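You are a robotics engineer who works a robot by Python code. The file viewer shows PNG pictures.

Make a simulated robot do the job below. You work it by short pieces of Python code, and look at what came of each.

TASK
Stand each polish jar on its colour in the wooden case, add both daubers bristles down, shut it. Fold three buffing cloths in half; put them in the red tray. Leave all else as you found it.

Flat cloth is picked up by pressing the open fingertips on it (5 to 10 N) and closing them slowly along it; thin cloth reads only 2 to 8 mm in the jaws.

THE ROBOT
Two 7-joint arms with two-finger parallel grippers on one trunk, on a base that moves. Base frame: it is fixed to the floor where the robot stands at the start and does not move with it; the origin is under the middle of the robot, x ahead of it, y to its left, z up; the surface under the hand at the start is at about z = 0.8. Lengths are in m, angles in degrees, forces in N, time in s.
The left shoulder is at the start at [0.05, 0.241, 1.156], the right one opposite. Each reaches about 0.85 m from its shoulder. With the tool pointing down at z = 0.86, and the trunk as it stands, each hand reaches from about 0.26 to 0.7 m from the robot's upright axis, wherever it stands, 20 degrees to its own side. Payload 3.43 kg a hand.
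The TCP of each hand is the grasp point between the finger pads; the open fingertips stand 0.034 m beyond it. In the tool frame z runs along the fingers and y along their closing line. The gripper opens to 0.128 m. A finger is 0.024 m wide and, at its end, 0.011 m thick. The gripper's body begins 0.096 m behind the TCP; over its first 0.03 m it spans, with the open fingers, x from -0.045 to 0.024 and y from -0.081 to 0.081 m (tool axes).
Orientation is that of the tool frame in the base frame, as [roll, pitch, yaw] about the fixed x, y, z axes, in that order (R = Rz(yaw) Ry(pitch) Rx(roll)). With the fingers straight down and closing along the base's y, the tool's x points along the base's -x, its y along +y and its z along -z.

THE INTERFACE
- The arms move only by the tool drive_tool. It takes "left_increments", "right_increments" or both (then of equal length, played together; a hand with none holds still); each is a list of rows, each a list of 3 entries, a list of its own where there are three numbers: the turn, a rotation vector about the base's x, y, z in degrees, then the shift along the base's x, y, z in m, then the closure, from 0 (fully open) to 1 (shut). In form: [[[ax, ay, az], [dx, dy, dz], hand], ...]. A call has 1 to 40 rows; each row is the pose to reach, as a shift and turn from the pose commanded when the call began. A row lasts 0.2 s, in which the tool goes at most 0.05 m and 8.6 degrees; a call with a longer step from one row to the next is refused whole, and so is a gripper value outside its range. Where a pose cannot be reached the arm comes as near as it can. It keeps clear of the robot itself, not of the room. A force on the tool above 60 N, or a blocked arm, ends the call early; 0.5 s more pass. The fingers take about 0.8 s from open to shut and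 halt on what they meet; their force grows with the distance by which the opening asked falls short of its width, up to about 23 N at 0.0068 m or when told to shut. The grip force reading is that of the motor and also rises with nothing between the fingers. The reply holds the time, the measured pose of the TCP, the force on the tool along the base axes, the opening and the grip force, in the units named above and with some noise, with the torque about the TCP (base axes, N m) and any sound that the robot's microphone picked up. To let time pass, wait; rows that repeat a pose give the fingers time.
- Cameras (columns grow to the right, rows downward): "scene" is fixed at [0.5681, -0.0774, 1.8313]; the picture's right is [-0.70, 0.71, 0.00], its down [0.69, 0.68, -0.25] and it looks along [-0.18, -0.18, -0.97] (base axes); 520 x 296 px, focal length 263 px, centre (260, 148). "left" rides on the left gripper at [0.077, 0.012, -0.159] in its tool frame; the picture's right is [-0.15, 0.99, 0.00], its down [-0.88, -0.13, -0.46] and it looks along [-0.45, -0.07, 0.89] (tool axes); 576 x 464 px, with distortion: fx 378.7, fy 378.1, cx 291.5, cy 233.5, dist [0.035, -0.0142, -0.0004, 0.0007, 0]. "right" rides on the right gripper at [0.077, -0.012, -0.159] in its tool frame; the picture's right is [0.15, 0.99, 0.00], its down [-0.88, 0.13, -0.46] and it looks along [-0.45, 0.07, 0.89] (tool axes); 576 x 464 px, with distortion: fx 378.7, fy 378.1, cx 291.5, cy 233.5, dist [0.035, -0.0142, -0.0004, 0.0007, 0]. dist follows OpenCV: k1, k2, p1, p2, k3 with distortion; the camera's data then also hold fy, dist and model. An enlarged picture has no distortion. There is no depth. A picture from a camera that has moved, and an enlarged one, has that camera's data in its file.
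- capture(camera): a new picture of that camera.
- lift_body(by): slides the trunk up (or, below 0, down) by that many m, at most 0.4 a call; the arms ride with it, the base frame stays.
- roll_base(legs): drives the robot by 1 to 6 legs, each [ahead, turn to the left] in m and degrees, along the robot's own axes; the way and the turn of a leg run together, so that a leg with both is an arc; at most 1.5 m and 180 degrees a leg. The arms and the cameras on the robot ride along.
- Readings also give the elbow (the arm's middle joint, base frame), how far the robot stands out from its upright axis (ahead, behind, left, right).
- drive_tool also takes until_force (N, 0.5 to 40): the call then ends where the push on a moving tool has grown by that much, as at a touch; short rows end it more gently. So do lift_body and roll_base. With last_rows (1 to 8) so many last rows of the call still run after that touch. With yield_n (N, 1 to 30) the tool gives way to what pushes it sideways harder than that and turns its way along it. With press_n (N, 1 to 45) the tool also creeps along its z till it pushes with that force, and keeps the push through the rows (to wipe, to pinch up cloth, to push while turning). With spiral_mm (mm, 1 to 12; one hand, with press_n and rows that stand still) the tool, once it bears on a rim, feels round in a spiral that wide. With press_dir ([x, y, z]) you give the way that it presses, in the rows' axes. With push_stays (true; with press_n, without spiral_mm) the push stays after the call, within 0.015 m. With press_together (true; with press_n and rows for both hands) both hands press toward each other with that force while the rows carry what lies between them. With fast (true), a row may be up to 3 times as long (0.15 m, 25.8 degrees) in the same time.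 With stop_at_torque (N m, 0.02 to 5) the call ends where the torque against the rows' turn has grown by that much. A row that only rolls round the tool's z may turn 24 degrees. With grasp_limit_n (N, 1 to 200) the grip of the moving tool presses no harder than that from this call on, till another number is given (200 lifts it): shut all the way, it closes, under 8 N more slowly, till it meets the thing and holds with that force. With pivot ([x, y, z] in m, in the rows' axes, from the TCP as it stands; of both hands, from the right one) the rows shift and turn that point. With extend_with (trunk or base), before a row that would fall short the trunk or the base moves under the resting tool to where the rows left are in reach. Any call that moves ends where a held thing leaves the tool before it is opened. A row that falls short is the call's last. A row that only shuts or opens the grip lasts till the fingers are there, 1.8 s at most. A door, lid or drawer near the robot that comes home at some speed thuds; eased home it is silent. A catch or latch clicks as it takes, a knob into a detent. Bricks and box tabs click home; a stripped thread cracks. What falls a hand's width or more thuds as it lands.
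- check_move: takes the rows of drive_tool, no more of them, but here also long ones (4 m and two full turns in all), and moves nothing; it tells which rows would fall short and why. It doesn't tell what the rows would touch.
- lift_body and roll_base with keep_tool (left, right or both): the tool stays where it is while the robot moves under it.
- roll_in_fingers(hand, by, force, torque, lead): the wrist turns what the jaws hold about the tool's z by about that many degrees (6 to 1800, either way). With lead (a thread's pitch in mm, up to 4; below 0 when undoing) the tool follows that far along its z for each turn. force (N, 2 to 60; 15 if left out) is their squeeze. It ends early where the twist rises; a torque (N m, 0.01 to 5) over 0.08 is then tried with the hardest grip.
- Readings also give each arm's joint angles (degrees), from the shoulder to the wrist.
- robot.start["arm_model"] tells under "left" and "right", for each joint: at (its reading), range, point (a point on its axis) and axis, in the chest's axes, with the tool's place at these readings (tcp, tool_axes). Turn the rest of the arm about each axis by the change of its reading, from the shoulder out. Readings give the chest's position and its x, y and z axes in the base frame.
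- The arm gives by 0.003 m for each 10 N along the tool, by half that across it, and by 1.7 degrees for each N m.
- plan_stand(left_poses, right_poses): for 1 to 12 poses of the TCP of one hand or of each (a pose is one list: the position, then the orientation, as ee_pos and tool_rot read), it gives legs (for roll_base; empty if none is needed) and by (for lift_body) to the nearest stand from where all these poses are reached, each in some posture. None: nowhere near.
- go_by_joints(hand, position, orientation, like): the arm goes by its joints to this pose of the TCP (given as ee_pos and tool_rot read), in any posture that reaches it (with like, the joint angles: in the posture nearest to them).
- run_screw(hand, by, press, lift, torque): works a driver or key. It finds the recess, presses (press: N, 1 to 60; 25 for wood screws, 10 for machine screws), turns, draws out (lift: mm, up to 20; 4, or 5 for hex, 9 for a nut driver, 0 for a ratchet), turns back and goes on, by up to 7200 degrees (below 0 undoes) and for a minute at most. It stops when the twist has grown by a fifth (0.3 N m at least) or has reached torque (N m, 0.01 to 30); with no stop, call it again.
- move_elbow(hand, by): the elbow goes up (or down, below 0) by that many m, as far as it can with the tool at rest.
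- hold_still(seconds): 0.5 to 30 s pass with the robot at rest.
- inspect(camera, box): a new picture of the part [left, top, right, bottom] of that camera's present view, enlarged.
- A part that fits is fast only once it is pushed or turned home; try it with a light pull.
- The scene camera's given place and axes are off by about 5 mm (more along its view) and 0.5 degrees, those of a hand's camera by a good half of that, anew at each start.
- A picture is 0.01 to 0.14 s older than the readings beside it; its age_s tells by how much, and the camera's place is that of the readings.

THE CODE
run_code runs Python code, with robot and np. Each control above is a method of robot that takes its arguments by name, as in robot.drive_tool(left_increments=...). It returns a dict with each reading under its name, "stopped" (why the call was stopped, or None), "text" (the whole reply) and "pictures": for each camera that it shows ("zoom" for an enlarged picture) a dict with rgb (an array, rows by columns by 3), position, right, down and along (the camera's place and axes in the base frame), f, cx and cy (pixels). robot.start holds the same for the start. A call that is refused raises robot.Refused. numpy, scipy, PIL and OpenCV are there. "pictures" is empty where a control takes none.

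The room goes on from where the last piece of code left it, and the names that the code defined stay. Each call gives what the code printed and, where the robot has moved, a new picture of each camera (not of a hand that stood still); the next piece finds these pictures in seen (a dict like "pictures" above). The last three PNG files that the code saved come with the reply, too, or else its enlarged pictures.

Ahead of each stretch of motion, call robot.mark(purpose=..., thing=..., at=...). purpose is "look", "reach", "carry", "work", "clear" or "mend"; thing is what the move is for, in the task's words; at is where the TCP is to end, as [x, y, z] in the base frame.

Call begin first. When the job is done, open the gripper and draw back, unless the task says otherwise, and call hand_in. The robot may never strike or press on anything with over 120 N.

Request:
begin()

```text
The code runs in /workdir/runs/start0.
t: 0.0
left_ee_pos: [0.4356, 0.065, 1.0077]
left_tool_rot: [180.0, 0.0, -179.9]
left_wrist_force: [0.0, 0.0, 0.0]
left_wrist_torque: [0.0, 0.0, 0.0]
left_grip_width: 0.128
left_grip_force: 0.0
left_joint angles: [99.1, 23.5, -85.4, 97.3, -80.6, 97.0, -105.2]
left_elbow: [0.338, 0.347, 1.204]
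right_ee_pos: [0.3049, -0.2141, 1.0143]
right_tool_rot: [180.0, 0.0, 180.0]
right_wrist_force: [0.0, 0.0, 0.0]
right_wrist_torque: [0.0, 0.0, 0.0]
right_grip_width: 0.128
right_grip_force: 0.1
right_joint angles: [-20.5, 138.0, 34.0, 134.5, -53.0, 63.5, -121.2]
right_elbow: [0.149, -0.44, 1.373]
trunk travel left (down, up): [-0.327, 0.074]
robot x, y, heading: [0.0002, 0.0022, -0.0]
stands out: [0.48, 0.28, 0.4, 0.51]
chest position: [-0.0, 0.0, 1.1561]
chest axes: [[1.0, 0.0, 0.0], [0.0, 1.0, 0.0], [0.0, 0.0, 1.0]]
at 0 s; pictures: scene, right, left
```

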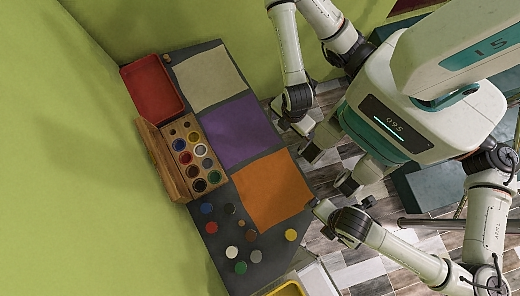

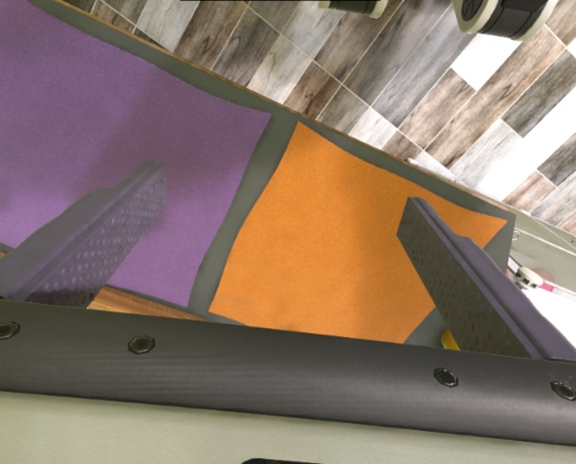

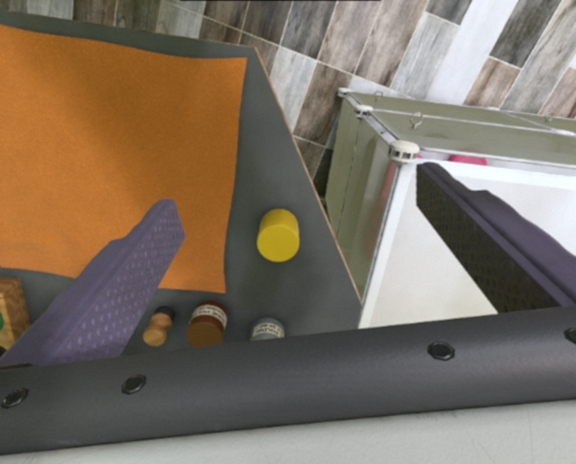

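```python
from PIL import Image
import json
for k,v in robot.start.items():
    if k not in('pictures','text'): print(k, v)
for k,v in robot.start['pictures'].items():
    print(k,{a:b for a,b in v.items() if a!='rgb'})
z1=robot.inspect(camera='scene',box=[110,30,320,296])
z2=robot.inspect(camera='scene',box=[130,105,240,215])
z3=robot.inspect(camera='scene',box=[185,185,310,296])
for z in (z1,z2,z3):
    p=z['pictures']['zoom'];print({a:(b if a!='rgb' else b.shape) for a,b in p.items()})
```

```text
stopped None
t 0.0
left_ee_pos [0.4356, 0.065, 1.0077]
left_tool_rot [180.0, 0.0, -179.9]
left_wrist_force [0.0, 0.0, 0.0]
left_wrist_torque [0.0, 0.0, 0.0]
left_grip_width 0.128
left_grip_force 0.0
left_joint angles [99.1, 23.5, -85.4, 97.3, -80.6, 97.0, -105.2]
left_elbow [0.338, 0.347, 1.204]
right_ee_pos [0.3049, -0.2141, 1.0143]
right_tool_rot [180.0, 0.0, 180.0]
right_wrist_force [0.0, 0.0, 0.0]
right_wrist_torque [0.0, 0.0, 0.0]
right_grip_width 0.128
right_grip_force 0.1
right_joint angles [-20.5, 138.0, 34.0, 134.5, -53.0, 63.5, -121.2]
right_elbow [0.149, -0.44, 1.373]
trunk travel left (down, up) [-0.327, 0.074]
robot x, y, heading [0.0002, 0.0022, -0.0]
stands out [0.48, 0.28, 0.4, 0.51]
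chest position [-0.0, 0.0, 1.1561]
chest axes [[1.0, 0.0, 0.0], [0.0, 1.0, 0.0], [0.0, 0.0, 1.0]]
arm_model {'left': {'at': [99.05, 23.54, -85.37, 97.35, -80.62, 97.04, -105.22], 'range': [[-66.0, 170.0], [-23.0, 147.0], [-147.0, 147.0], [2.0, 144.0], [-164.0, 164.0], [-115.0, 115.0], [-172.0, 172.0]], 'point': [[0.05, 0.1768, 0.0], [0.05, 0.2412, 0.0], [0.1342, 0.2783, 0.0134], [0.3383, 0.3467, 0.0476], [0.3823, 0.2604, 0.0626], [0.4357, 0.0651, 0.0876], [0.4356, 0.0651, 0.0326]], 'axis': [[0.0, -1.0, 0.0], [-0.1573, 0.0, 0.9875], [-0.9053, -0.3995, -0.1442], [0.1887, -0.0741, -0.9792], [-0.2616, 0.9573, -0.1228], [0.9647, 0.2635, -0.0005], [0.0004, 0.0004, 1.0]], 'slides': [False, False, False, False, False, False, False], 'tcp': [0.4356, 0.065, -0.1484], 'tool_axes': [[-1.0, -0.001, 0.0004], [-0.001, 1.0, -0.0004], [-0.0004, -0.0004, -1.0]]}, 'right': {'at': [-20.52, 138.01, 34.02, 134.51, -53.05, 63.52, -121.21], 'range': [[-66.0, 170.0], [-23.0, 147.0], [-147.0, 147.0], [2.0, 144.0], [-164.0, 164.0], [-115.0, 115.0], [-172.0, 172.0]], 'point': [[0.05, -0.1767, 0.0], [0.05, -0.2411, 0.0], [0.0742, -0.3034, 0.0647], [0.1489, -0.4402, 0.217], [0.2099, -0.3704, 0.185], [0.3047, -0.2143, 0.0942], [0.3047, -0.2142, 0.0392]], 'axis': [[0.0, -1.0, 0.0], [-0.9366, 0.0, 0.3505], [0.2605, -0.669, 0.6961], [-0.3297, 0.6161, 0.7154], [0.4645, 0.7656, -0.4452], [-0.855, 0.5186, -0.0003], [0.0007, 0.0006, -1.0]], 'slides': [False, False, False, False, False, False, False], 'tcp': [0.3048, -0.2141, -0.1418], 'tool_axes': [[-1.0, 0.0005, -0.0007], [0.0005, 1.0, 0.0006], [0.0007, 0.0006, -1.0]]}}
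scene {'position': array([ 0.5681, -0.0774,  1.8313]), 'right': array([-0.7044,  0.7098,  0.    ]), 'down': array([ 0.687 ,  0.6818, -0.2512]), 'along': array([-0.1783, -0.177 , -0.9679]), 'f': 263.4, 'cx': 260.0, 'cy': 148.0, 'age_s': 0.029}
right {'position': array([ 0.2268, -0.226 ,  1.1739]), 'right': array([-0.1459,  0.9893,  0.0019]), 'down': array([0.8801, 0.1289, 0.4571]), 'along': array([ 0.4519,  0.0683, -0.8895]), 'f': 378.7, 'cx': 291.5, 'cy': 233.5, 'fy': 378.1, 'dist': array([ 0.035 , -0.0142, -0.0004,  0.0007,  0.    ]), 'model': 'radial', 'age_s': 0.04}
left {'position': array([0.3597, 0.0765, 1.1684]), 'right': array([0.1455, 0.9894, 0.0014]), 'down': array([ 0.8807, -0.1302,  0.4555]), 'along': array([ 0.4508, -0.0651, -0.8903]), 'f': 378.7, 'cx': 291.5, 'cy': 233.5, 'fy': 378.1, 'dist': array([ 0.035 , -0.0142, -0.0004,  0.0007,  0.    ]), 'model': 'radial', 'age_s': 0.037}
{'position': array([ 0.5681, -0.0774,  1.8313]), 'right': array([-0.7044,  0.7098,  0.    ]), 'down': array([ 0.687 ,  0.6818, -0.2512]), 'along': array([-0.1783, -0.177 , -0.9679]), 'f': 293.1, 'cx': 289.3, 'cy': 131.3, 'age_s': 0.029, 'rgb': (296, 520, 3)}
{'position': array([ 0.5681, -0.0774,  1.8313]), 'right': array([-0.7044,  0.7098,  0.    ]), 'down': array([ 0.687 ,  0.6818, -0.2512]), 'along': array([-0.1783, -0.177 , -0.9679]), 'f': 708.9, 'cx': 461.8, 'cy': 115.7, 'age_s': 0.029, 'rgb': (296, 520, 3)}
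{'position': array([ 0.5681, -0.0774,  1.8313]), 'right': array([-0.7044,  0.7098,  0.    ]), 'down': array([ 0.687 ,  0.6818, -0.2512]), 'along': array([-0.1783, -0.177 , -0.9679]), 'f': 702.5, 'cx': 293.3, 'cy': -98.7, 'age_s': 0.029, 'rgb': (296, 520, 3)}
at 0 s; pictures: 002_zoom.png, 003_zoom.png, 004_zoom.png
```

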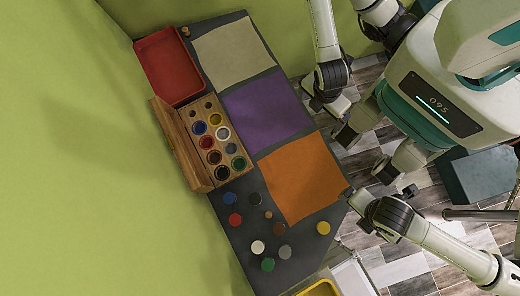

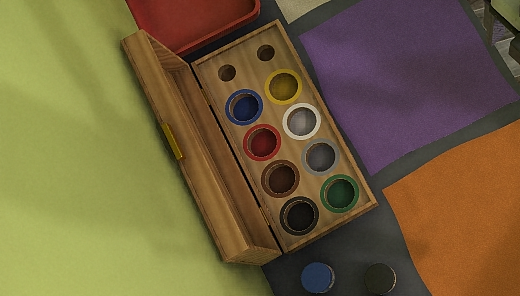

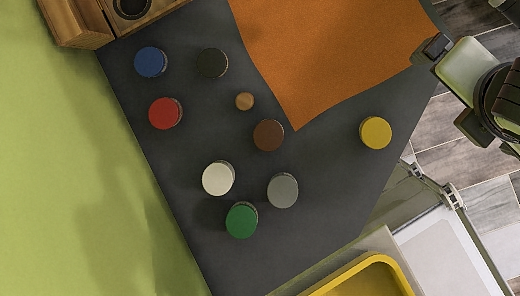

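```python
import cv2
def zoom(cam,box):
    return robot.inspect(camera=cam,box=box)['pictures']['zoom']
def ray(p,u,v):
    fy=p.get('fy',p['f'])
    if 'dist' in p and p['dist'] is not None and np.any(p['dist']):
        K=np.array([[p['f'],0,p['cx']],[0,fy,p['cy']],[0,0,1]])
        x,y=cv2.undistortPoints(np.array([[[u,v]]],float),K,np.array(p['dist'],float))[0,0]
    else:
        x,y=(u-p['cx'])/p['f'],(v-p['cy'])/fy
    d=x*np.array(p['right'])+y*np.array(p['down'])+np.array(p['along'])
    return np.array(p['position'],float),d/np.linalg.norm(d)
def bp(p,u,v,z):
    o,d=ray(p,u,v); return o+d*(z-o[2])/d[2]
def proj(p,P):
    P=np.atleast_2d(np.array(P,float))-np.array(p['position'])
    Z=P@np.array(p['along']); x=P@np.array(p['right'])/Z; y=P@np.array(p['down'])/Z
    if 'dist' in p and p['dist'] is not None:
        k1,k2,p1,p2,k3=p['dist']; r2=x*x+y*y; s=1+k1*r2+k2*r2**2+k3*r2**3
        x,y=x*s+2*p1*x*y+p2*(r2+2*x*x), y*s+p1*(r2+2*y*y)+2*p2*x*y
    return np.stack([x*p['f']+p['cx'],y*p.get('fy',p['f'])+p['cy']],-1)
def tri(obs):
    A=np.zeros((3,3));b=np.zeros(3)
    for p,u,v in obs:
        o,d=ray(p,u,v);M=np.eye(3)-np.outer(d,d);A+=M;b+=M@o
    P=np.linalg.solve(A,b)
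    return P,[float(np.linalg.norm(np.cross(P-ray(p,u,v)[0],ray(p,u,v)[1]))) for p,u,v in obs]
def save(p,name,s=1):
    im=Image.fromarray(p['rgb'] if isinstance(p,dict) else p)
    if s!=1: im=im.resize((int(im.width*s),int(im.height*s)),Image.BICUBIC)
    im.save(name)
def topview(p,z,xr,yr,res=0.001,grid=0.05):
    # up = +x, left = +y
    xs=np.arange(xr[1],xr[0],-res); ys=np.arange(yr[1],yr[0],-res)
    Y,X=np.meshgrid(ys,xs)
    uv=proj(p,np.stack([X.ravel(),Y.ravel(),np.full(X.size,z)],-1)).reshape(X.shape+(2,)).astype(np.float32)
    im=cv2.remap(p['rgb'],uv[...,0],uv[...,1],cv2.INTER_CUBIC)
    if grid:
        for gx in np.arange(np.ceil(xr[0]/grid)*grid,xr[1],grid):
            r=int(round((xr[1]-gx)/res)); cv2.line(im,(0,r),(8,r),(255,255,255),1); cv2.putText(im,'%.2f'%gx,(10,r+4),0,0.35,(255,255,255),1)
            for gy in np.arange(np.ceil(yr[0]/grid)*grid,yr[1],grid):
                c=int(round((yr[1]-gy)/res)); cv2.circle(im,(c,r),1,(255,255,255),-1)
        for gy in np.arange(np.ceil(yr[0]/grid)*grid,yr[1],grid):
            c=int(round((yr[1]-gy)/res)); cv2.putText(im,'%.2f'%gy,(c-14,12),0,0.35,(255,255,255),1)
    return im
S0=robot.start['pictures']
zA=zoom('scene',[115,35,255,115]); zB=zoom('scene',[150,105,238,155]); zC=zoom('scene',[150,150,238,205])
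save(zA,'a.png',2); save(zB,'b.png',2)
save(topview(S0['scene'],0.8,(0.1,0.9),(-0.85,0.4),0.001),'c.png')
```

```text
at 0 s; pictures: a.png, b.png, c.png
```

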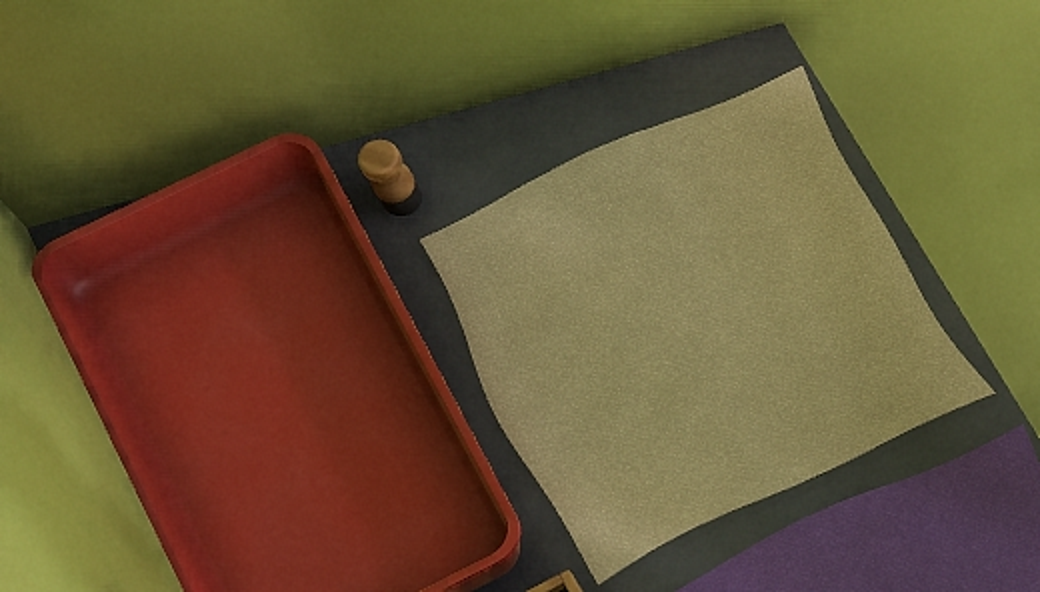

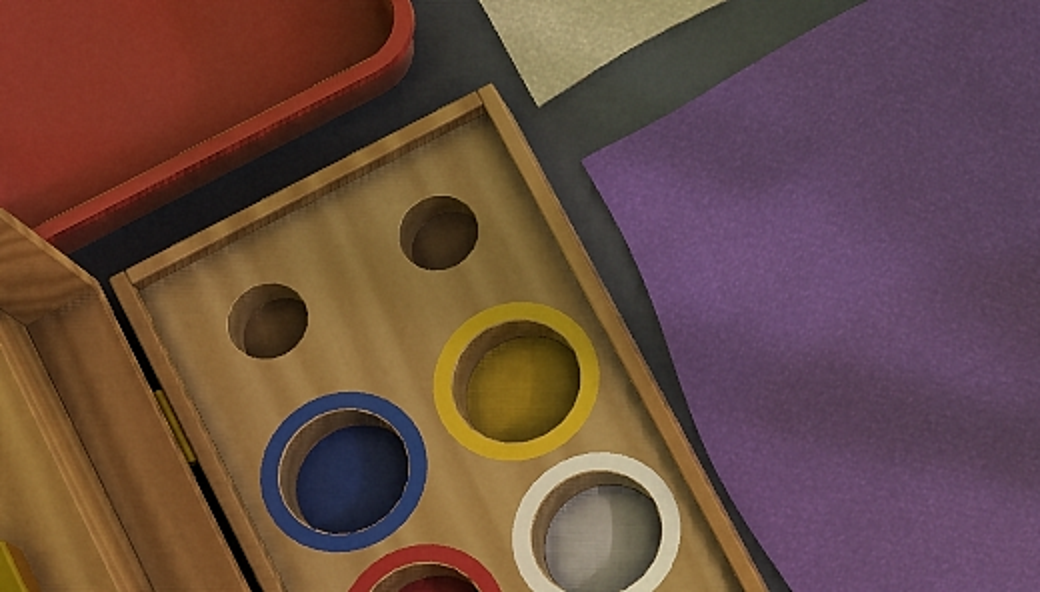

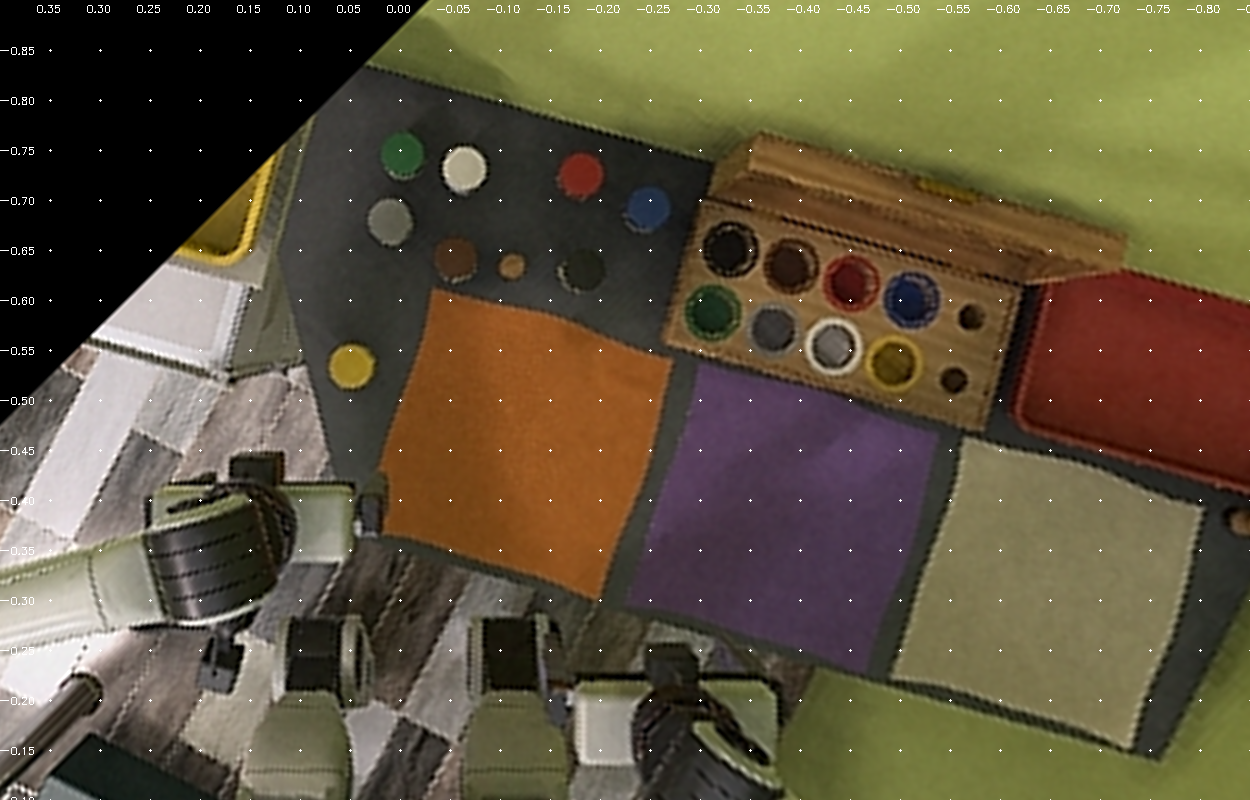

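```python
def mosaic(cam='scene',box=(104,0,364,296),s=4):
    base=robot.capture(camera=cam)['pictures'][cam]
    H,W=base['rgb'].shape[:2]
    w,h=W/s,H/s
    out=np.zeros((int((box[3]-box[1])*s),int((box[2]-box[0])*s),3),np.uint8)
    P=dict(base); P['f']=base['f']*s; P['cx']=(base['cx']-box[0])*s; P['cy']=(base['cy']-box[1])*s
    P.pop('dist',None); P.pop('fy',None)
    x=box[0]
    while x<box[2]:
        y=box[1]
        while y<box[3]:
            x0=min(x,W-w);y0=min(y,H-h)
            z=zoom(cam,[x0,y0,x0+w,y0+h])
            k=P['f']/z['f']
            M=np.array([[k,0,P['cx']-k*z['cx']],[0,k,P['cy']-k*z['cy']]])
            wv=cv2.warpAffine(z['rgb'],M,(out.shape[1],out.shape[0]),flags=cv2.INTER_LINEAR,borderMode=cv2.BORDER_REPLICATE)
            m=cv2.warpAffine(np.ones(z['rgb'].shape[:2],np.uint8),M,(out.shape[1],out.shape[0]),flags=cv2.INTER_NEAREST)>0
            out[m]=wv[m]
            y+=h
        x+=w
    P['rgb']=out
    return P
M0=mosaic()
save(M0,'a.png')
M1=mosaic(box=(260,0,520,296),s=4)
save(M1,'b.png')
print({a:b for a,b in M0.items() if a!='rgb'})
```

```text
{'position': array([ 0.5681, -0.0774,  1.8313]), 'right': array([-0.7044,  0.7098,  0.    ]), 'down': array([ 0.687 ,  0.6818, -0.2512]), 'along': array([-0.1783, -0.177 , -0.9679]), 'f': 1053.6, 'cx': 624.0, 'cy': 592.0, 'age_s': 0.029}
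at 0 s; pictures: a.png, b.png
```

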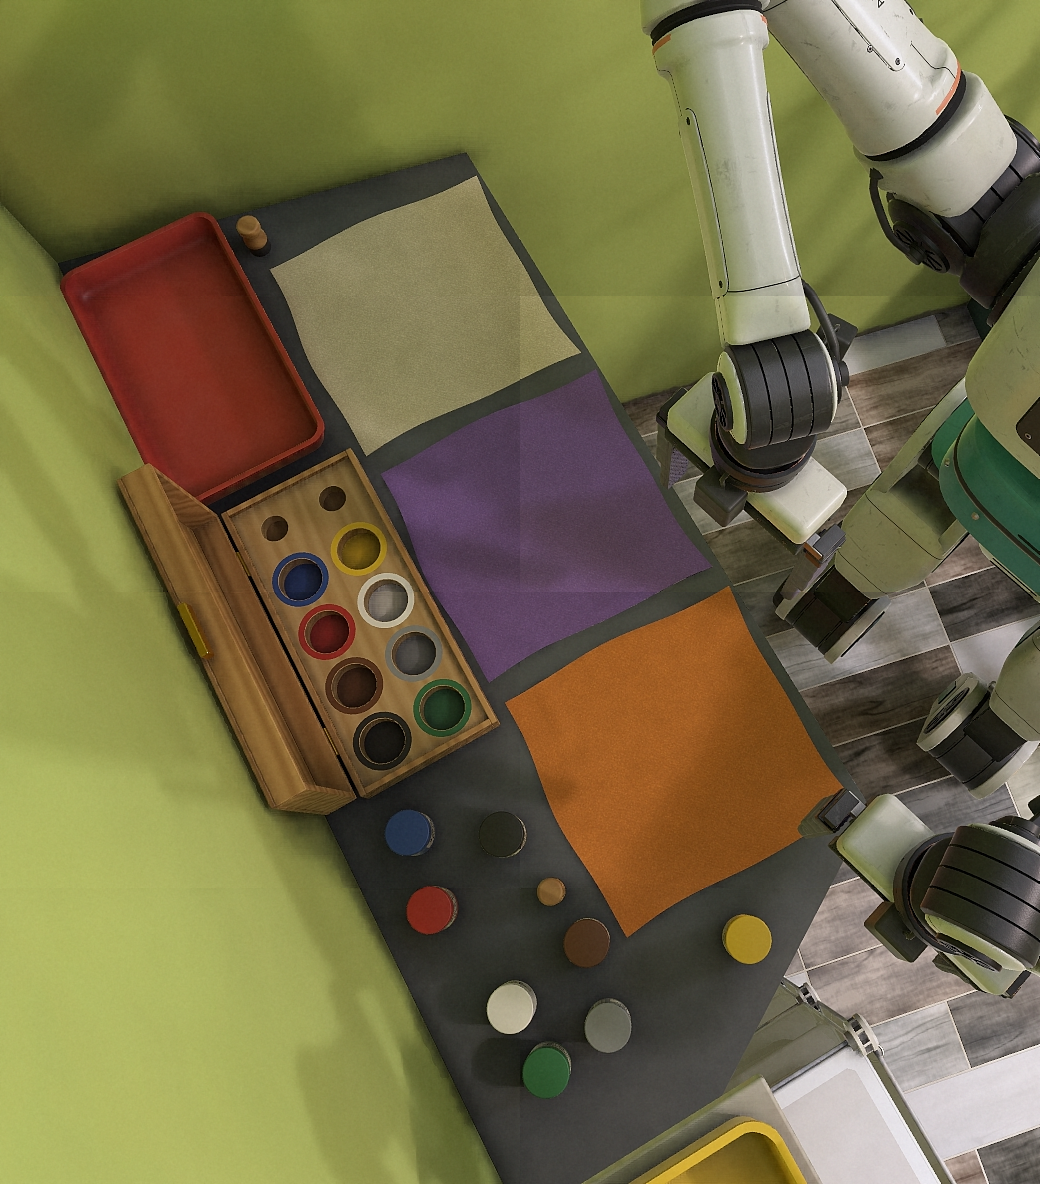

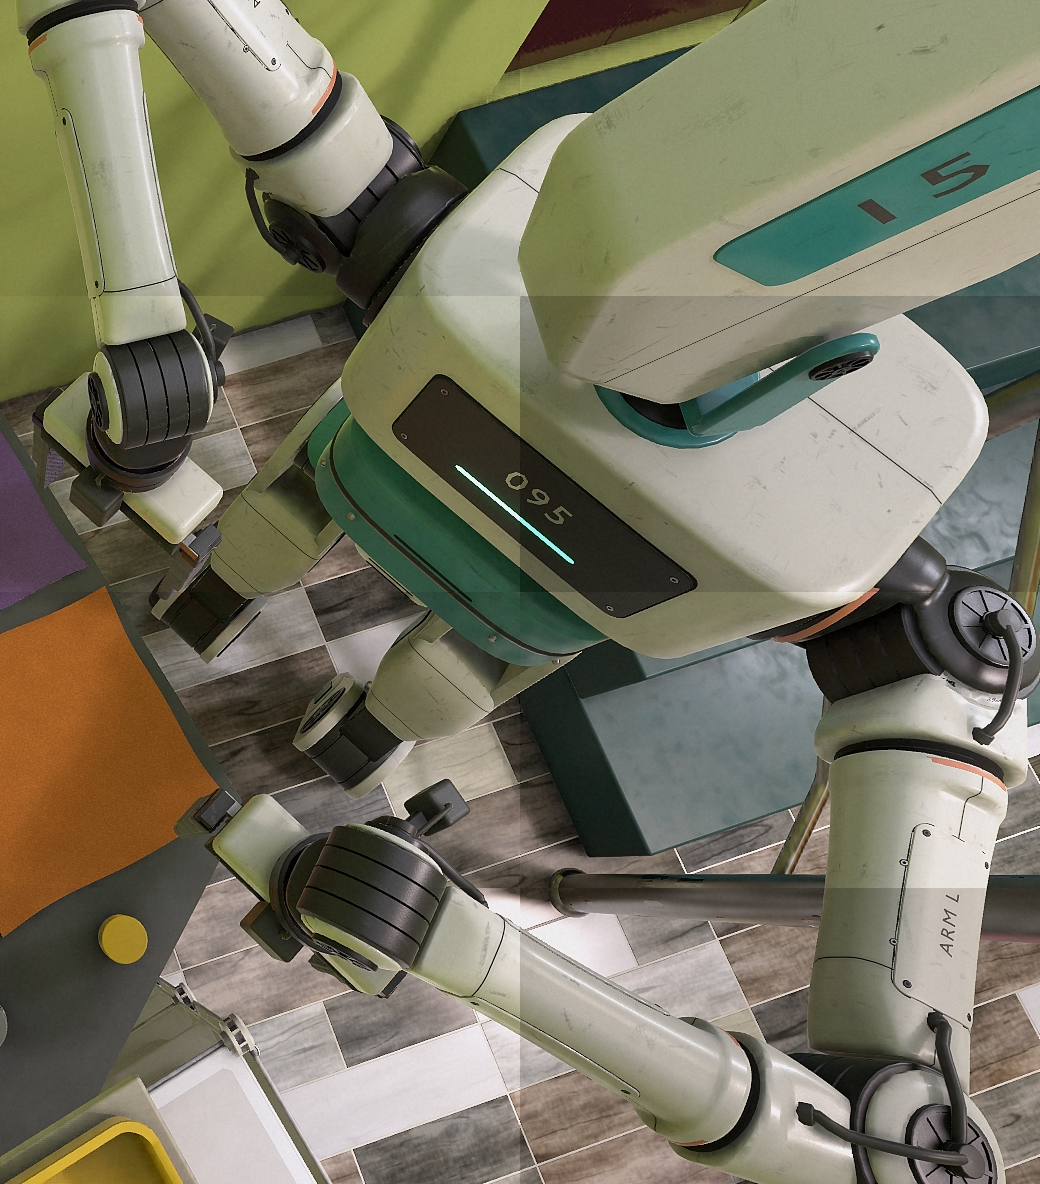

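```python
L0=S0['left'];R0=S0['right']
print('orange far-left', tri([(M0,627,937),(L0,226,293)]))
print('orange near-right', tri([(M0,728,587),(R0,297,122)]))
print('purple near-left', tri([(M0,711,568),(R0,271,114)]))
print('orange far-right', tri([(M0,506,703),(R0,209,313)]))
print('purple far-left', tri([(M0,492,682),(R0,188,307)]))
print('orange near-left', tri([(L0,247,58),(R0,508,220)]))
print('yellow top', tri([(M0,747,939),(L0,278,242)]))
print('dauber top', tri([(M0,550,892),(L0,154,336)]))
full=mosaic(box=(0,0,520,296),s=3)
save(topview(full,0.0,(-0.9,0.9),(-1.3,1.0),0.002,0.2),'a.png')
save(topview(M0,0.8,(0.1,0.9),(-1.05,0.2),0.001),'b.png')
```

```text
orange far-left (array([ 0.60990563, -0.0334244 ,  0.80781831]), [0.0035118722359210037, 0.0035118722359210584])
orange near-right (array([ 0.29774034, -0.20293802,  0.78240589]), [0.006348029622452705, 0.006348029622452803])
purple near-left (array([ 0.29449133, -0.22966726,  0.78146976]), [0.00630563719976803, 0.006305637199768052])
orange far-right (array([ 0.54029008, -0.27568503,  0.79986766]), [0.006627364372923716, 0.006627364372923584])
purple far-left (array([ 0.53525559, -0.30122444,  0.79926663]), [0.00702650540026373, 0.0070265054002637455])
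orange near-left (array([0.36906242, 0.03553985, 0.79418572]), [0.00020964413450524306, 0.00020964413450509363])
yellow top (array([0.53426306, 0.04174766, 0.84166139]), [0.003987322107632297, 0.003987322107632399])
dauber top (array([ 0.62881686, -0.11186775,  0.84642807]), [0.004312713545390747, 0.004312713545390573])
at 0 s; pictures: a.png, b.png
```

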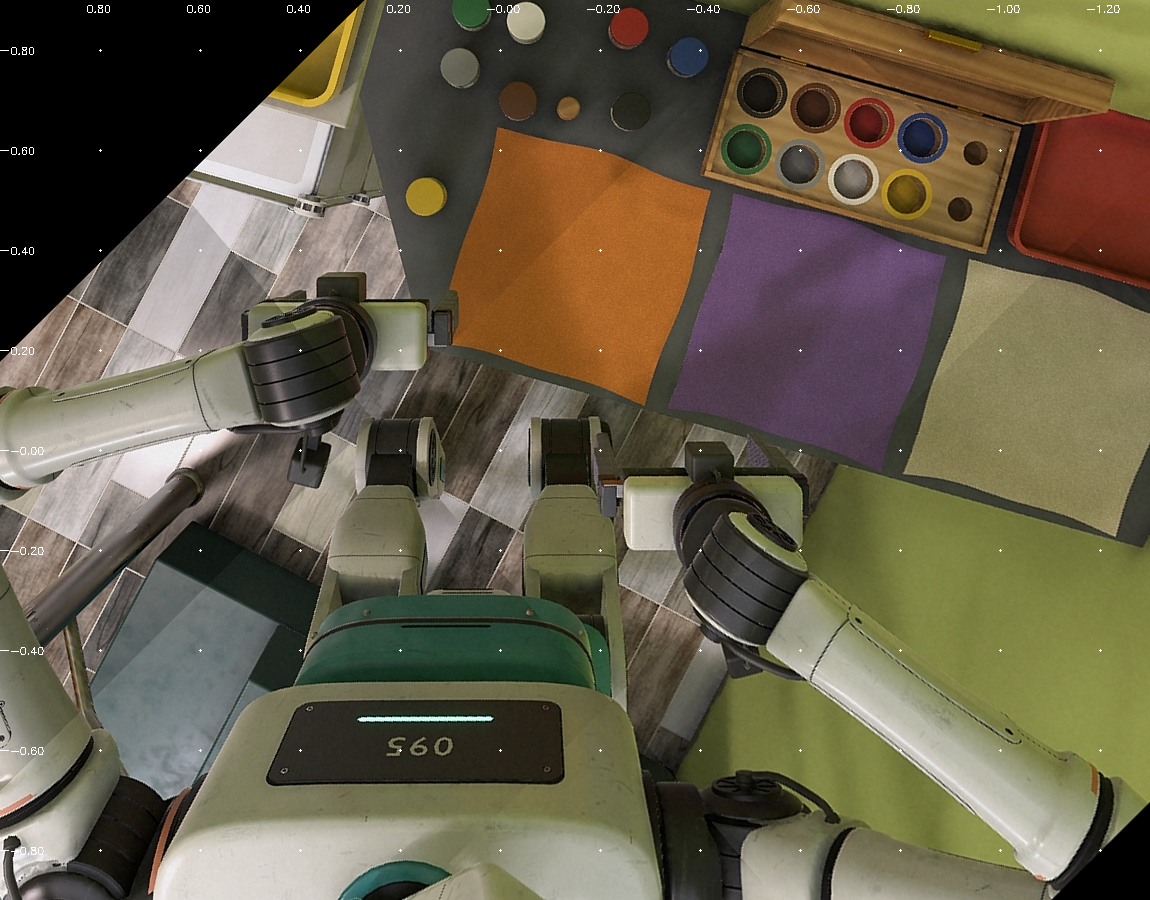

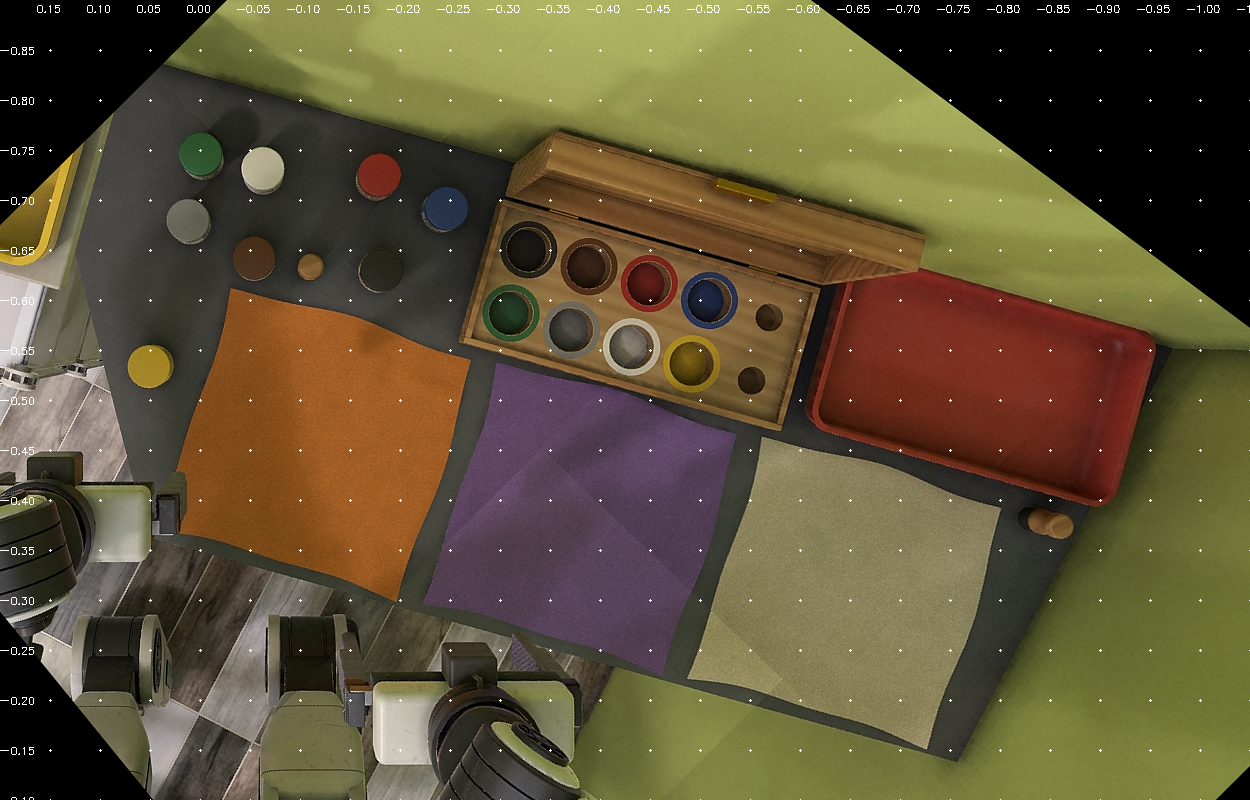

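```python
a=zoom('left',[120,270,300,415]); save(a,'a.png',1.5)
b=zoom('left',[230,190,330,270]); save(b,'b.png',1.5)
c=zoom('scene',[130,140,220,210]); save(c,'c.png',2)
```

```text
at 0 s; pictures: a.png, b.png, c.png
```

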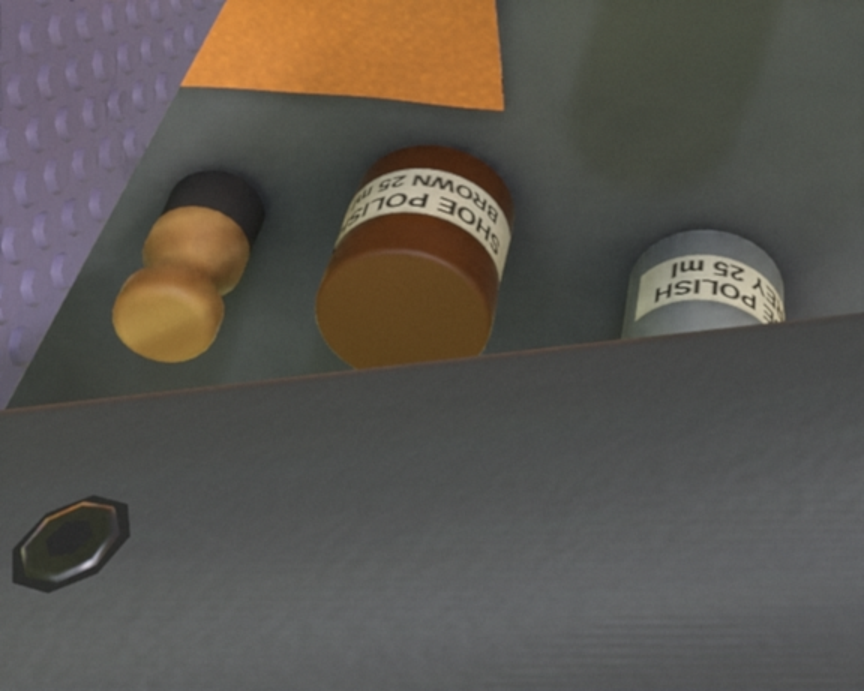

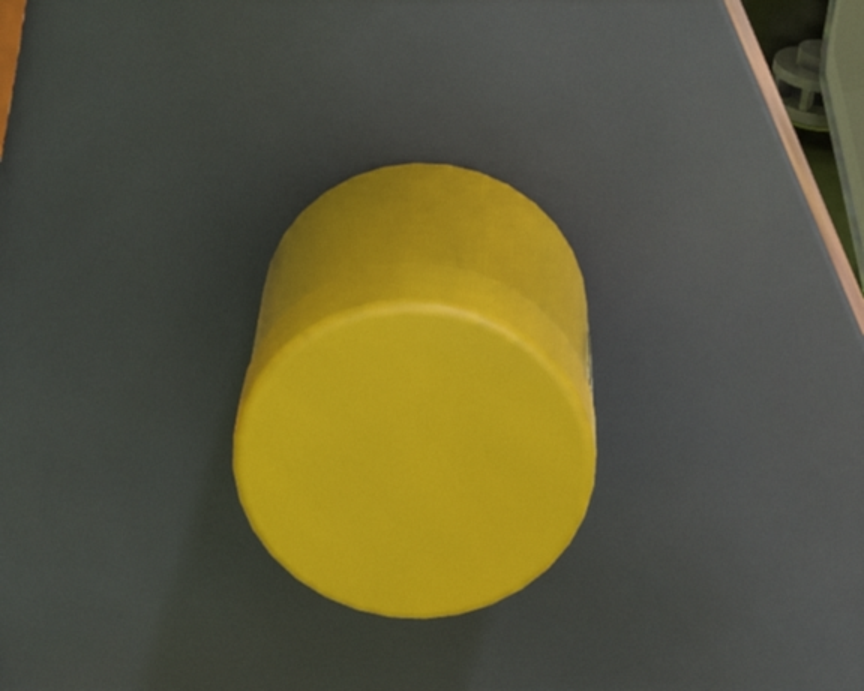

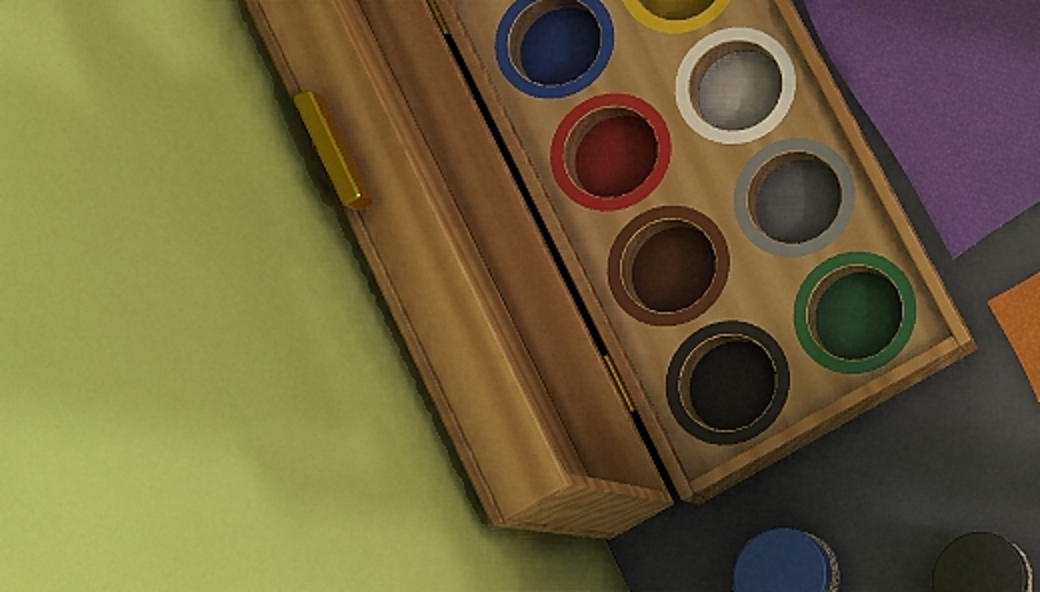

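```python
from scipy.optimize import least_squares
from scipy.ndimage import map_coordinates, gaussian_filter
from scipy.spatial.transform import Rotation as Rot
M6=mosaic(box=(115,35,315,296),s=6)
def edge_pts(p,c,r,w=0.003,n=90,arc=None,sig=0.8,step=0.0001):
    img=p['rgb'].astype(float)
    img=np.stack([gaussian_filter(img[...,k],sig) for k in range(3)],-1)
    th=np.linspace(0,2*np.pi,n,endpoint=False) if arc is None else np.radians(np.linspace(arc[0],arc[1],n))
    rs=np.arange(r-w,r+w+1e-9,step)
    T,RR=np.meshgrid(th,rs,indexing='ij')
    P=np.stack([c[0]+RR*np.cos(T),c[1]+RR*np.sin(T),np.full(T.shape,c[2])],-1)
    uv=proj(p,P.reshape(-1,3))
    v=np.stack([map_coordinates(img[...,k],[uv[:,1]-0.5*HP,uv[:,0]-0.5*HP],order=1,mode='nearest') for k in range(3)],-1).reshape(n,len(rs),3)
    g=np.linalg.norm(np.gradient(v,axis=1),axis=2)
    from scipy.ndimage import gaussian_filter1d
    g=gaussian_filter1d(g,1.5,axis=1)
    i=g.argmax(1); ok=(i>0)&(i<len(rs)-1)
    uv=uv.reshape(n,len(rs),2)[np.arange(n),i]
    ok&=(uv[:,0]>2)&(uv[:,1]>2)&(uv[:,0]<img.shape[1]-2)&(uv[:,1]<img.shape[0]-2)
    return P[np.arange(n),i][ok],g.max(1)[ok],uv[ok]
HP=1
def fitcirc(p,c,r,w=0.003,arc=None,fixr=False,it=3):
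    c=np.array(c,float)
    for k in range(it):
        P,g,uv=edge_pts(p,c,r,w if k==0 else max(w/2,0.0012),arc=arc)
        f=lambda q:(np.hypot(P[:,0]-q[0],P[:,1]-q[1])-(r if fixr else q[2]))
        s=least_squares(f,[c[0],c[1],r],loss='cauchy',f_scale=0.0003,x_scale=0.001)
        c[:2]=s.x[:2]
        if not fixr: r=s.x[2]
    e=np.abs(f(s.x))
    return c,r,float(np.mean(e<0.0005)),uv[e<0.0006]
def draw(p,curves,s=1,col=(0,255,255)):
    im=cv2.resize(p['rgb'],None,fx=s,fy=s,interpolation=cv2.INTER_CUBIC)
    for C in curves:
        uv=proj(p,C)*s-0.5
        cv2.polylines(im,[np.round(uv*16).astype(np.int32)],False,col,1,cv2.LINE_AA,4)
    return im
def circ(c,r,n=60):
    t=np.linspace(0,2*np.pi,n); return np.stack([c[0]+r*np.cos(t),c[1]+r*np.sin(t),np.full(n,c[2])],-1)
jpx=dict(blue=(408,833),black=(502,834),red=(429,910),brown=(586,942),white=(510,1007),grey=(607,1026),green=(546,1072),yellow=(747,939))
hpx=dict(black=(382,741),brown=(354,685),red=(326,632),blue=(300,579),green=(442,708),grey=(413,653),white=(386,600),yellow=(358,549))
cur=[];J0={};H0={}
for k,(u,v) in jpx.items():
    c,r,q,_=fitcirc(M6,bp(M0,u,v,0.842),0.0213,0.002);J0[k]=c;print('jar',k,c.round(4),round(r,4),q);cur.append(circ(c,r))
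for k,(u,v) in hpx.items():
    c,r,q,_=fitcirc(M6,bp(M0,u,v,0.825),0.028,0.002);H0[k]=c;cur.append(circ(c,r))
    c2,r2,q2,_=fitcirc(M6,c,0.0215,0.0015);cur.append(circ(c2,r2))
    print('ring',k,c.round(4),round(r,4),q,c2.round(4),round(r2,4),q2)
for k,(u,v) in dict(d_back=(274,528),d_front=(332,498)).items():
    c,r,q,_=fitcirc(M6,bp(M0,u,v,0.825),0.0135,0.002);H0[k]=c;print(k,c.round(4),round(r,4),q);cur.append(circ(c,r))
c,r,q,_=fitcirc(M6,bp(M0,550,892,0.85),0.012,0.002);print('dauber1',c,r,q);cur.append(circ(c,r))
im=draw(M6,cur)
save(im[400:1050,100:750],'a.png',1.6);save(im[950:1500,450:1150],'b.png',1.5)
```

```text
jar blue [ 0.6867 -0.238   0.842 ] 0.0211 0.8588235294117647
jar black [ 0.627 -0.176  0.842] 0.0204 0.8372093023255814
jar red [ 0.7184 -0.1739  0.842 ] 0.0211 0.8809523809523809
jar brown [ 0.6388 -0.0541  0.842 ] 0.021 0.7415730337078652
jar white [ 0.7254 -0.0624  0.842 ] 0.0205 0.9651162790697675
jar grey [0.6741 0.0087 0.842 ] 0.0218 0.6805555555555556
jar green [ 0.7384 -0.0031  0.842 ] 0.021 0.788235294117647
jar yellow [0.5352 0.0471 0.842 ] 0.0204 0.9518072289156626
ring black [ 0.6488 -0.3216  0.825 ] 0.0279 1.0 [ 0.6491 -0.322   0.825 ] 0.0217 0.8888888888888888
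ring brown [ 0.6322 -0.3803  0.825 ] 0.0279 1.0 [ 0.6325 -0.3808  0.825 ] 0.0217 0.8876404494382022
ring red [ 0.6157 -0.4391  0.825 ] 0.0279 1.0 [ 0.6156 -0.4389  0.825 ] 0.0212 0.9868421052631579
ring blue [ 0.5992 -0.4978  0.825 ] 0.0279 1.0 [ 0.5995 -0.4982  0.825 ] 0.0217 0.8888888888888888
ring green [ 0.5869 -0.3043  0.825 ] 0.0279 1.0 [ 0.5873 -0.3046  0.825 ] 0.0217 0.8505747126436781
ring grey [ 0.5704 -0.363   0.825 ] 0.0279 1.0 [ 0.5704 -0.3628  0.825 ] 0.0214 0.9887640449438202
ring white [ 0.5539 -0.4219  0.825 ] 0.028 1.0 [ 0.5539 -0.4218  0.825 ] 0.0217 1.0
ring yellow [ 0.5375 -0.4805  0.825 ] 0.028 1.0 [ 0.5374 -0.4804  0.825 ] 0.0216 1.0
d_back [ 0.5826 -0.5562  0.825 ] 0.0134 1.0
d_front [ 0.521 -0.539  0.825] 0.0135 1.0
dauber1 [ 0.63030476 -0.10776922  0.85      ] 0.012349768621429943 0.8111111111111111
at 0 s; pictures: a.png, b.png
```

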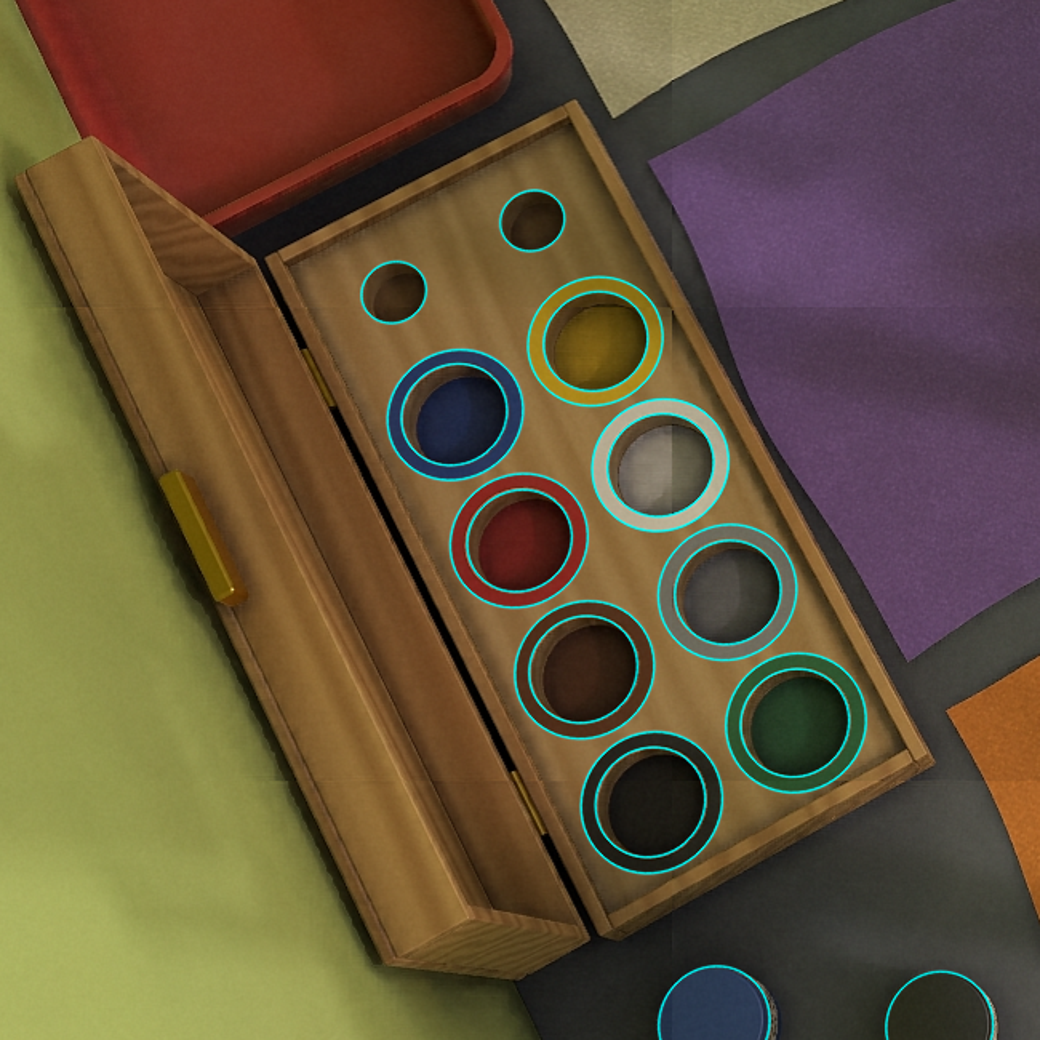

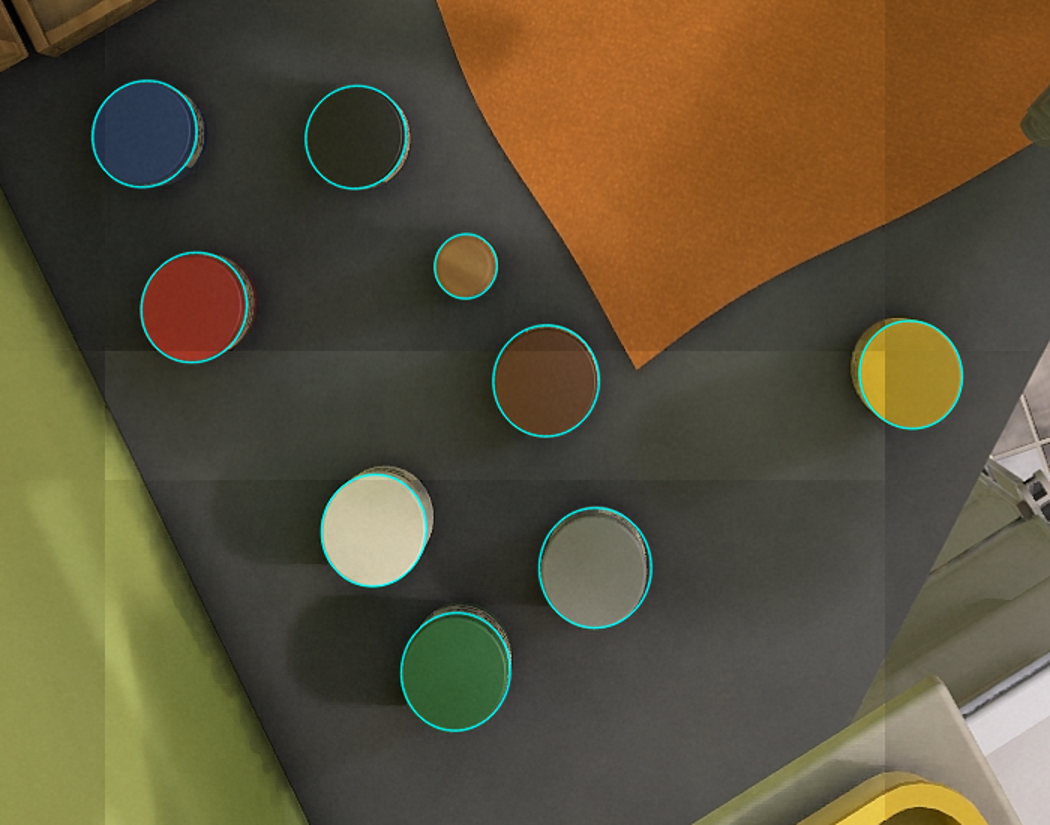

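```python
TH=np.radians(-15.7)
A_=np.array([np.cos(TH),np.sin(TH),0]);B_=np.array([-np.sin(TH),np.cos(TH),0]);Z_=np.array([0,0,1.])
def ab(P): P=np.array(P);return np.array([P@A_,P@B_,P[2]])
def W(a,b,z): return a*A_+b*B_+z*Z_
def cp(u,v): return (100+u/1.6,400+v/1.6)
def bpb(p,u,v,b):
    o,d=ray(p,u,v); return o+d*(b-o@B_)/(d@B_)
for n,uv in dict(FL=(933,762),FR=(575,100),BR=(266,258),BL=(603,935)).items():
    print(n,ab(bp(M6,*cp(*uv),0.835)).round(4))
for k in H0: print(k,ab(H0[k]).round(4))
for k in J0: print('jar',k,ab(J0[k]).round(4))
bl=ab(bp(M6,*cp(603,935),0.835))[1];br=ab(bp(M6,*cp(266,258),0.835))[1]
for n,uv in dict(hinge=(588,935),hingetop=(518,980),frim=(470,908),ftop=(385,962)).items(): print('L',n,ab(bpb(M6,*cp(*uv),bl)).round(4))
for n,uv in dict(hinge=(255,262),frim=(93,137),ftop=(15,175),inner=(198,295)).items(): print('R',n,ab(bpb(M6,*cp(*uv),br)).round(4))
for n,uv in dict(backL=(498,1183),backM=(328,815),backR=(60,265),FR=(467,153),FL=(848,790)).items(): print('table',n,ab(bp(M0,*uv,0.8)).round(4))
for n,uv in dict(o1=(506,703),o2=(728,587),o3=(627,937),p1=(382,474),p2=(596,371),p3=(711,568),p4=(492,682),g1=(270,270),g2=(477,176),g3=(581,353),g4=(366,456)).items(): print('cloth',n,ab(bp(M0,*uv,0.8)).round(4))
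print(ab(bp(L0,247,58,0.8)))
for n,uv in dict(t1=(60,283),t2=(210,208),t3=(327,432),t4=(200,502)).items(): print('tray',n,ab(bp(M0,*uv,0.84)).round(4))
print('dauber2',ab(bp(M0,249,228,0.85)),ab(bp(M0,260,246,0.8)))
print('cam',ab(M0['position']))
save(zoom('scene',[105,40,175,90]),'a.png',2)
save(zoom('scene',[125,105,175,150]),'b.png',2)
```

```text
FL [ 0.6067 -0.0915  0.835 ]
FR [ 0.6077 -0.4133  0.835 ]
BR [ 0.7499 -0.4131  0.835 ]
BL [ 0.7493 -0.0952  0.835 ]
black [ 0.7116 -0.134   0.825 ]
brown [ 0.7115 -0.1951  0.825 ]
red [ 0.7116 -0.2561  0.825 ]
blue [ 0.7116 -0.3171  0.825 ]
green [ 0.6473 -0.1341  0.825 ]
grey [ 0.6473 -0.1952  0.825 ]
white [ 0.6474 -0.2562  0.825 ]
yellow [ 0.6474 -0.3172  0.825 ]
d_back [ 0.7114 -0.3778  0.825 ]
d_front [ 0.6474 -0.3779  0.825 ]
jar blue [ 0.7255 -0.0433  0.842 ]
jar black [6.513e-01 2.000e-04 8.420e-01]
jar red [0.7386 0.027  0.842 ]
jar brown [0.6296 0.1208 0.842 ]
jar white [0.7152 0.1362 0.842 ]
jar grey [0.6466 0.1908 0.842 ]
jar green [0.7117 0.1969 0.842 ]
jar yellow [0.5025 0.1901 0.842 ]
L hinge [ 0.7514 -0.0952  0.8511]
L hingetop [ 0.7844 -0.0952  0.8394]
L frim [ 0.7529 -0.0952  1.0006]
L ftop [ 0.7866 -0.0952  0.9906]
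R hinge [ 0.7543 -0.4131  0.8363]
R frim [ 0.7584 -0.4131  0.9817]
R ftop [ 0.7882 -0.4131  0.9822]
R inner [ 0.7813 -0.4131  0.8331]
table backL [0.7983 0.2605 0.8   ]
table backM [ 0.7917 -0.1014  0.8   ]
table backR [ 0.7927 -0.7827  0.8   ]
table FR [ 0.3375 -0.689   0.8   ]
table FL [0.3452 0.1243 0.8   ]
cloth o1 [ 0.5927 -0.1128  0.8   ]
cloth o2 [ 0.3418 -0.1064  0.8   ]
cloth o3 [0.5972 0.1367 0.8   ]
cloth p1 [ 0.5928 -0.3884  0.8   ]
cloth p2 [ 0.3417 -0.381   0.8   ]
cloth p3 [ 0.3465 -0.1321  0.8   ]
cloth p4 [ 0.595 -0.138  0.8  ]
cloth g1 [ 0.5943 -0.6633  0.8   ]
cloth g2 [ 0.3415 -0.6568  0.8   ]
cloth g3 [ 0.3455 -0.4074  0.8   ]
cloth g4 [ 0.5985 -0.4147  0.8   ]
[0.34556873 0.13462608 0.8       ]
tray t1 [ 0.792  -0.7294  0.84  ]
tray t2 [ 0.618  -0.7344  0.84  ]
tray t3 [ 0.6202 -0.4384  0.84  ]
tray t4 [ 0.7624 -0.4328  0.84  ]
dauber2 [ 0.59148018 -0.68366838  0.85      ] [ 0.59147117 -0.69590114  0.8       ]
cam [0.56784966 0.07921577 1.8313    ]
at 0 s; pictures: a.png, b.png
```

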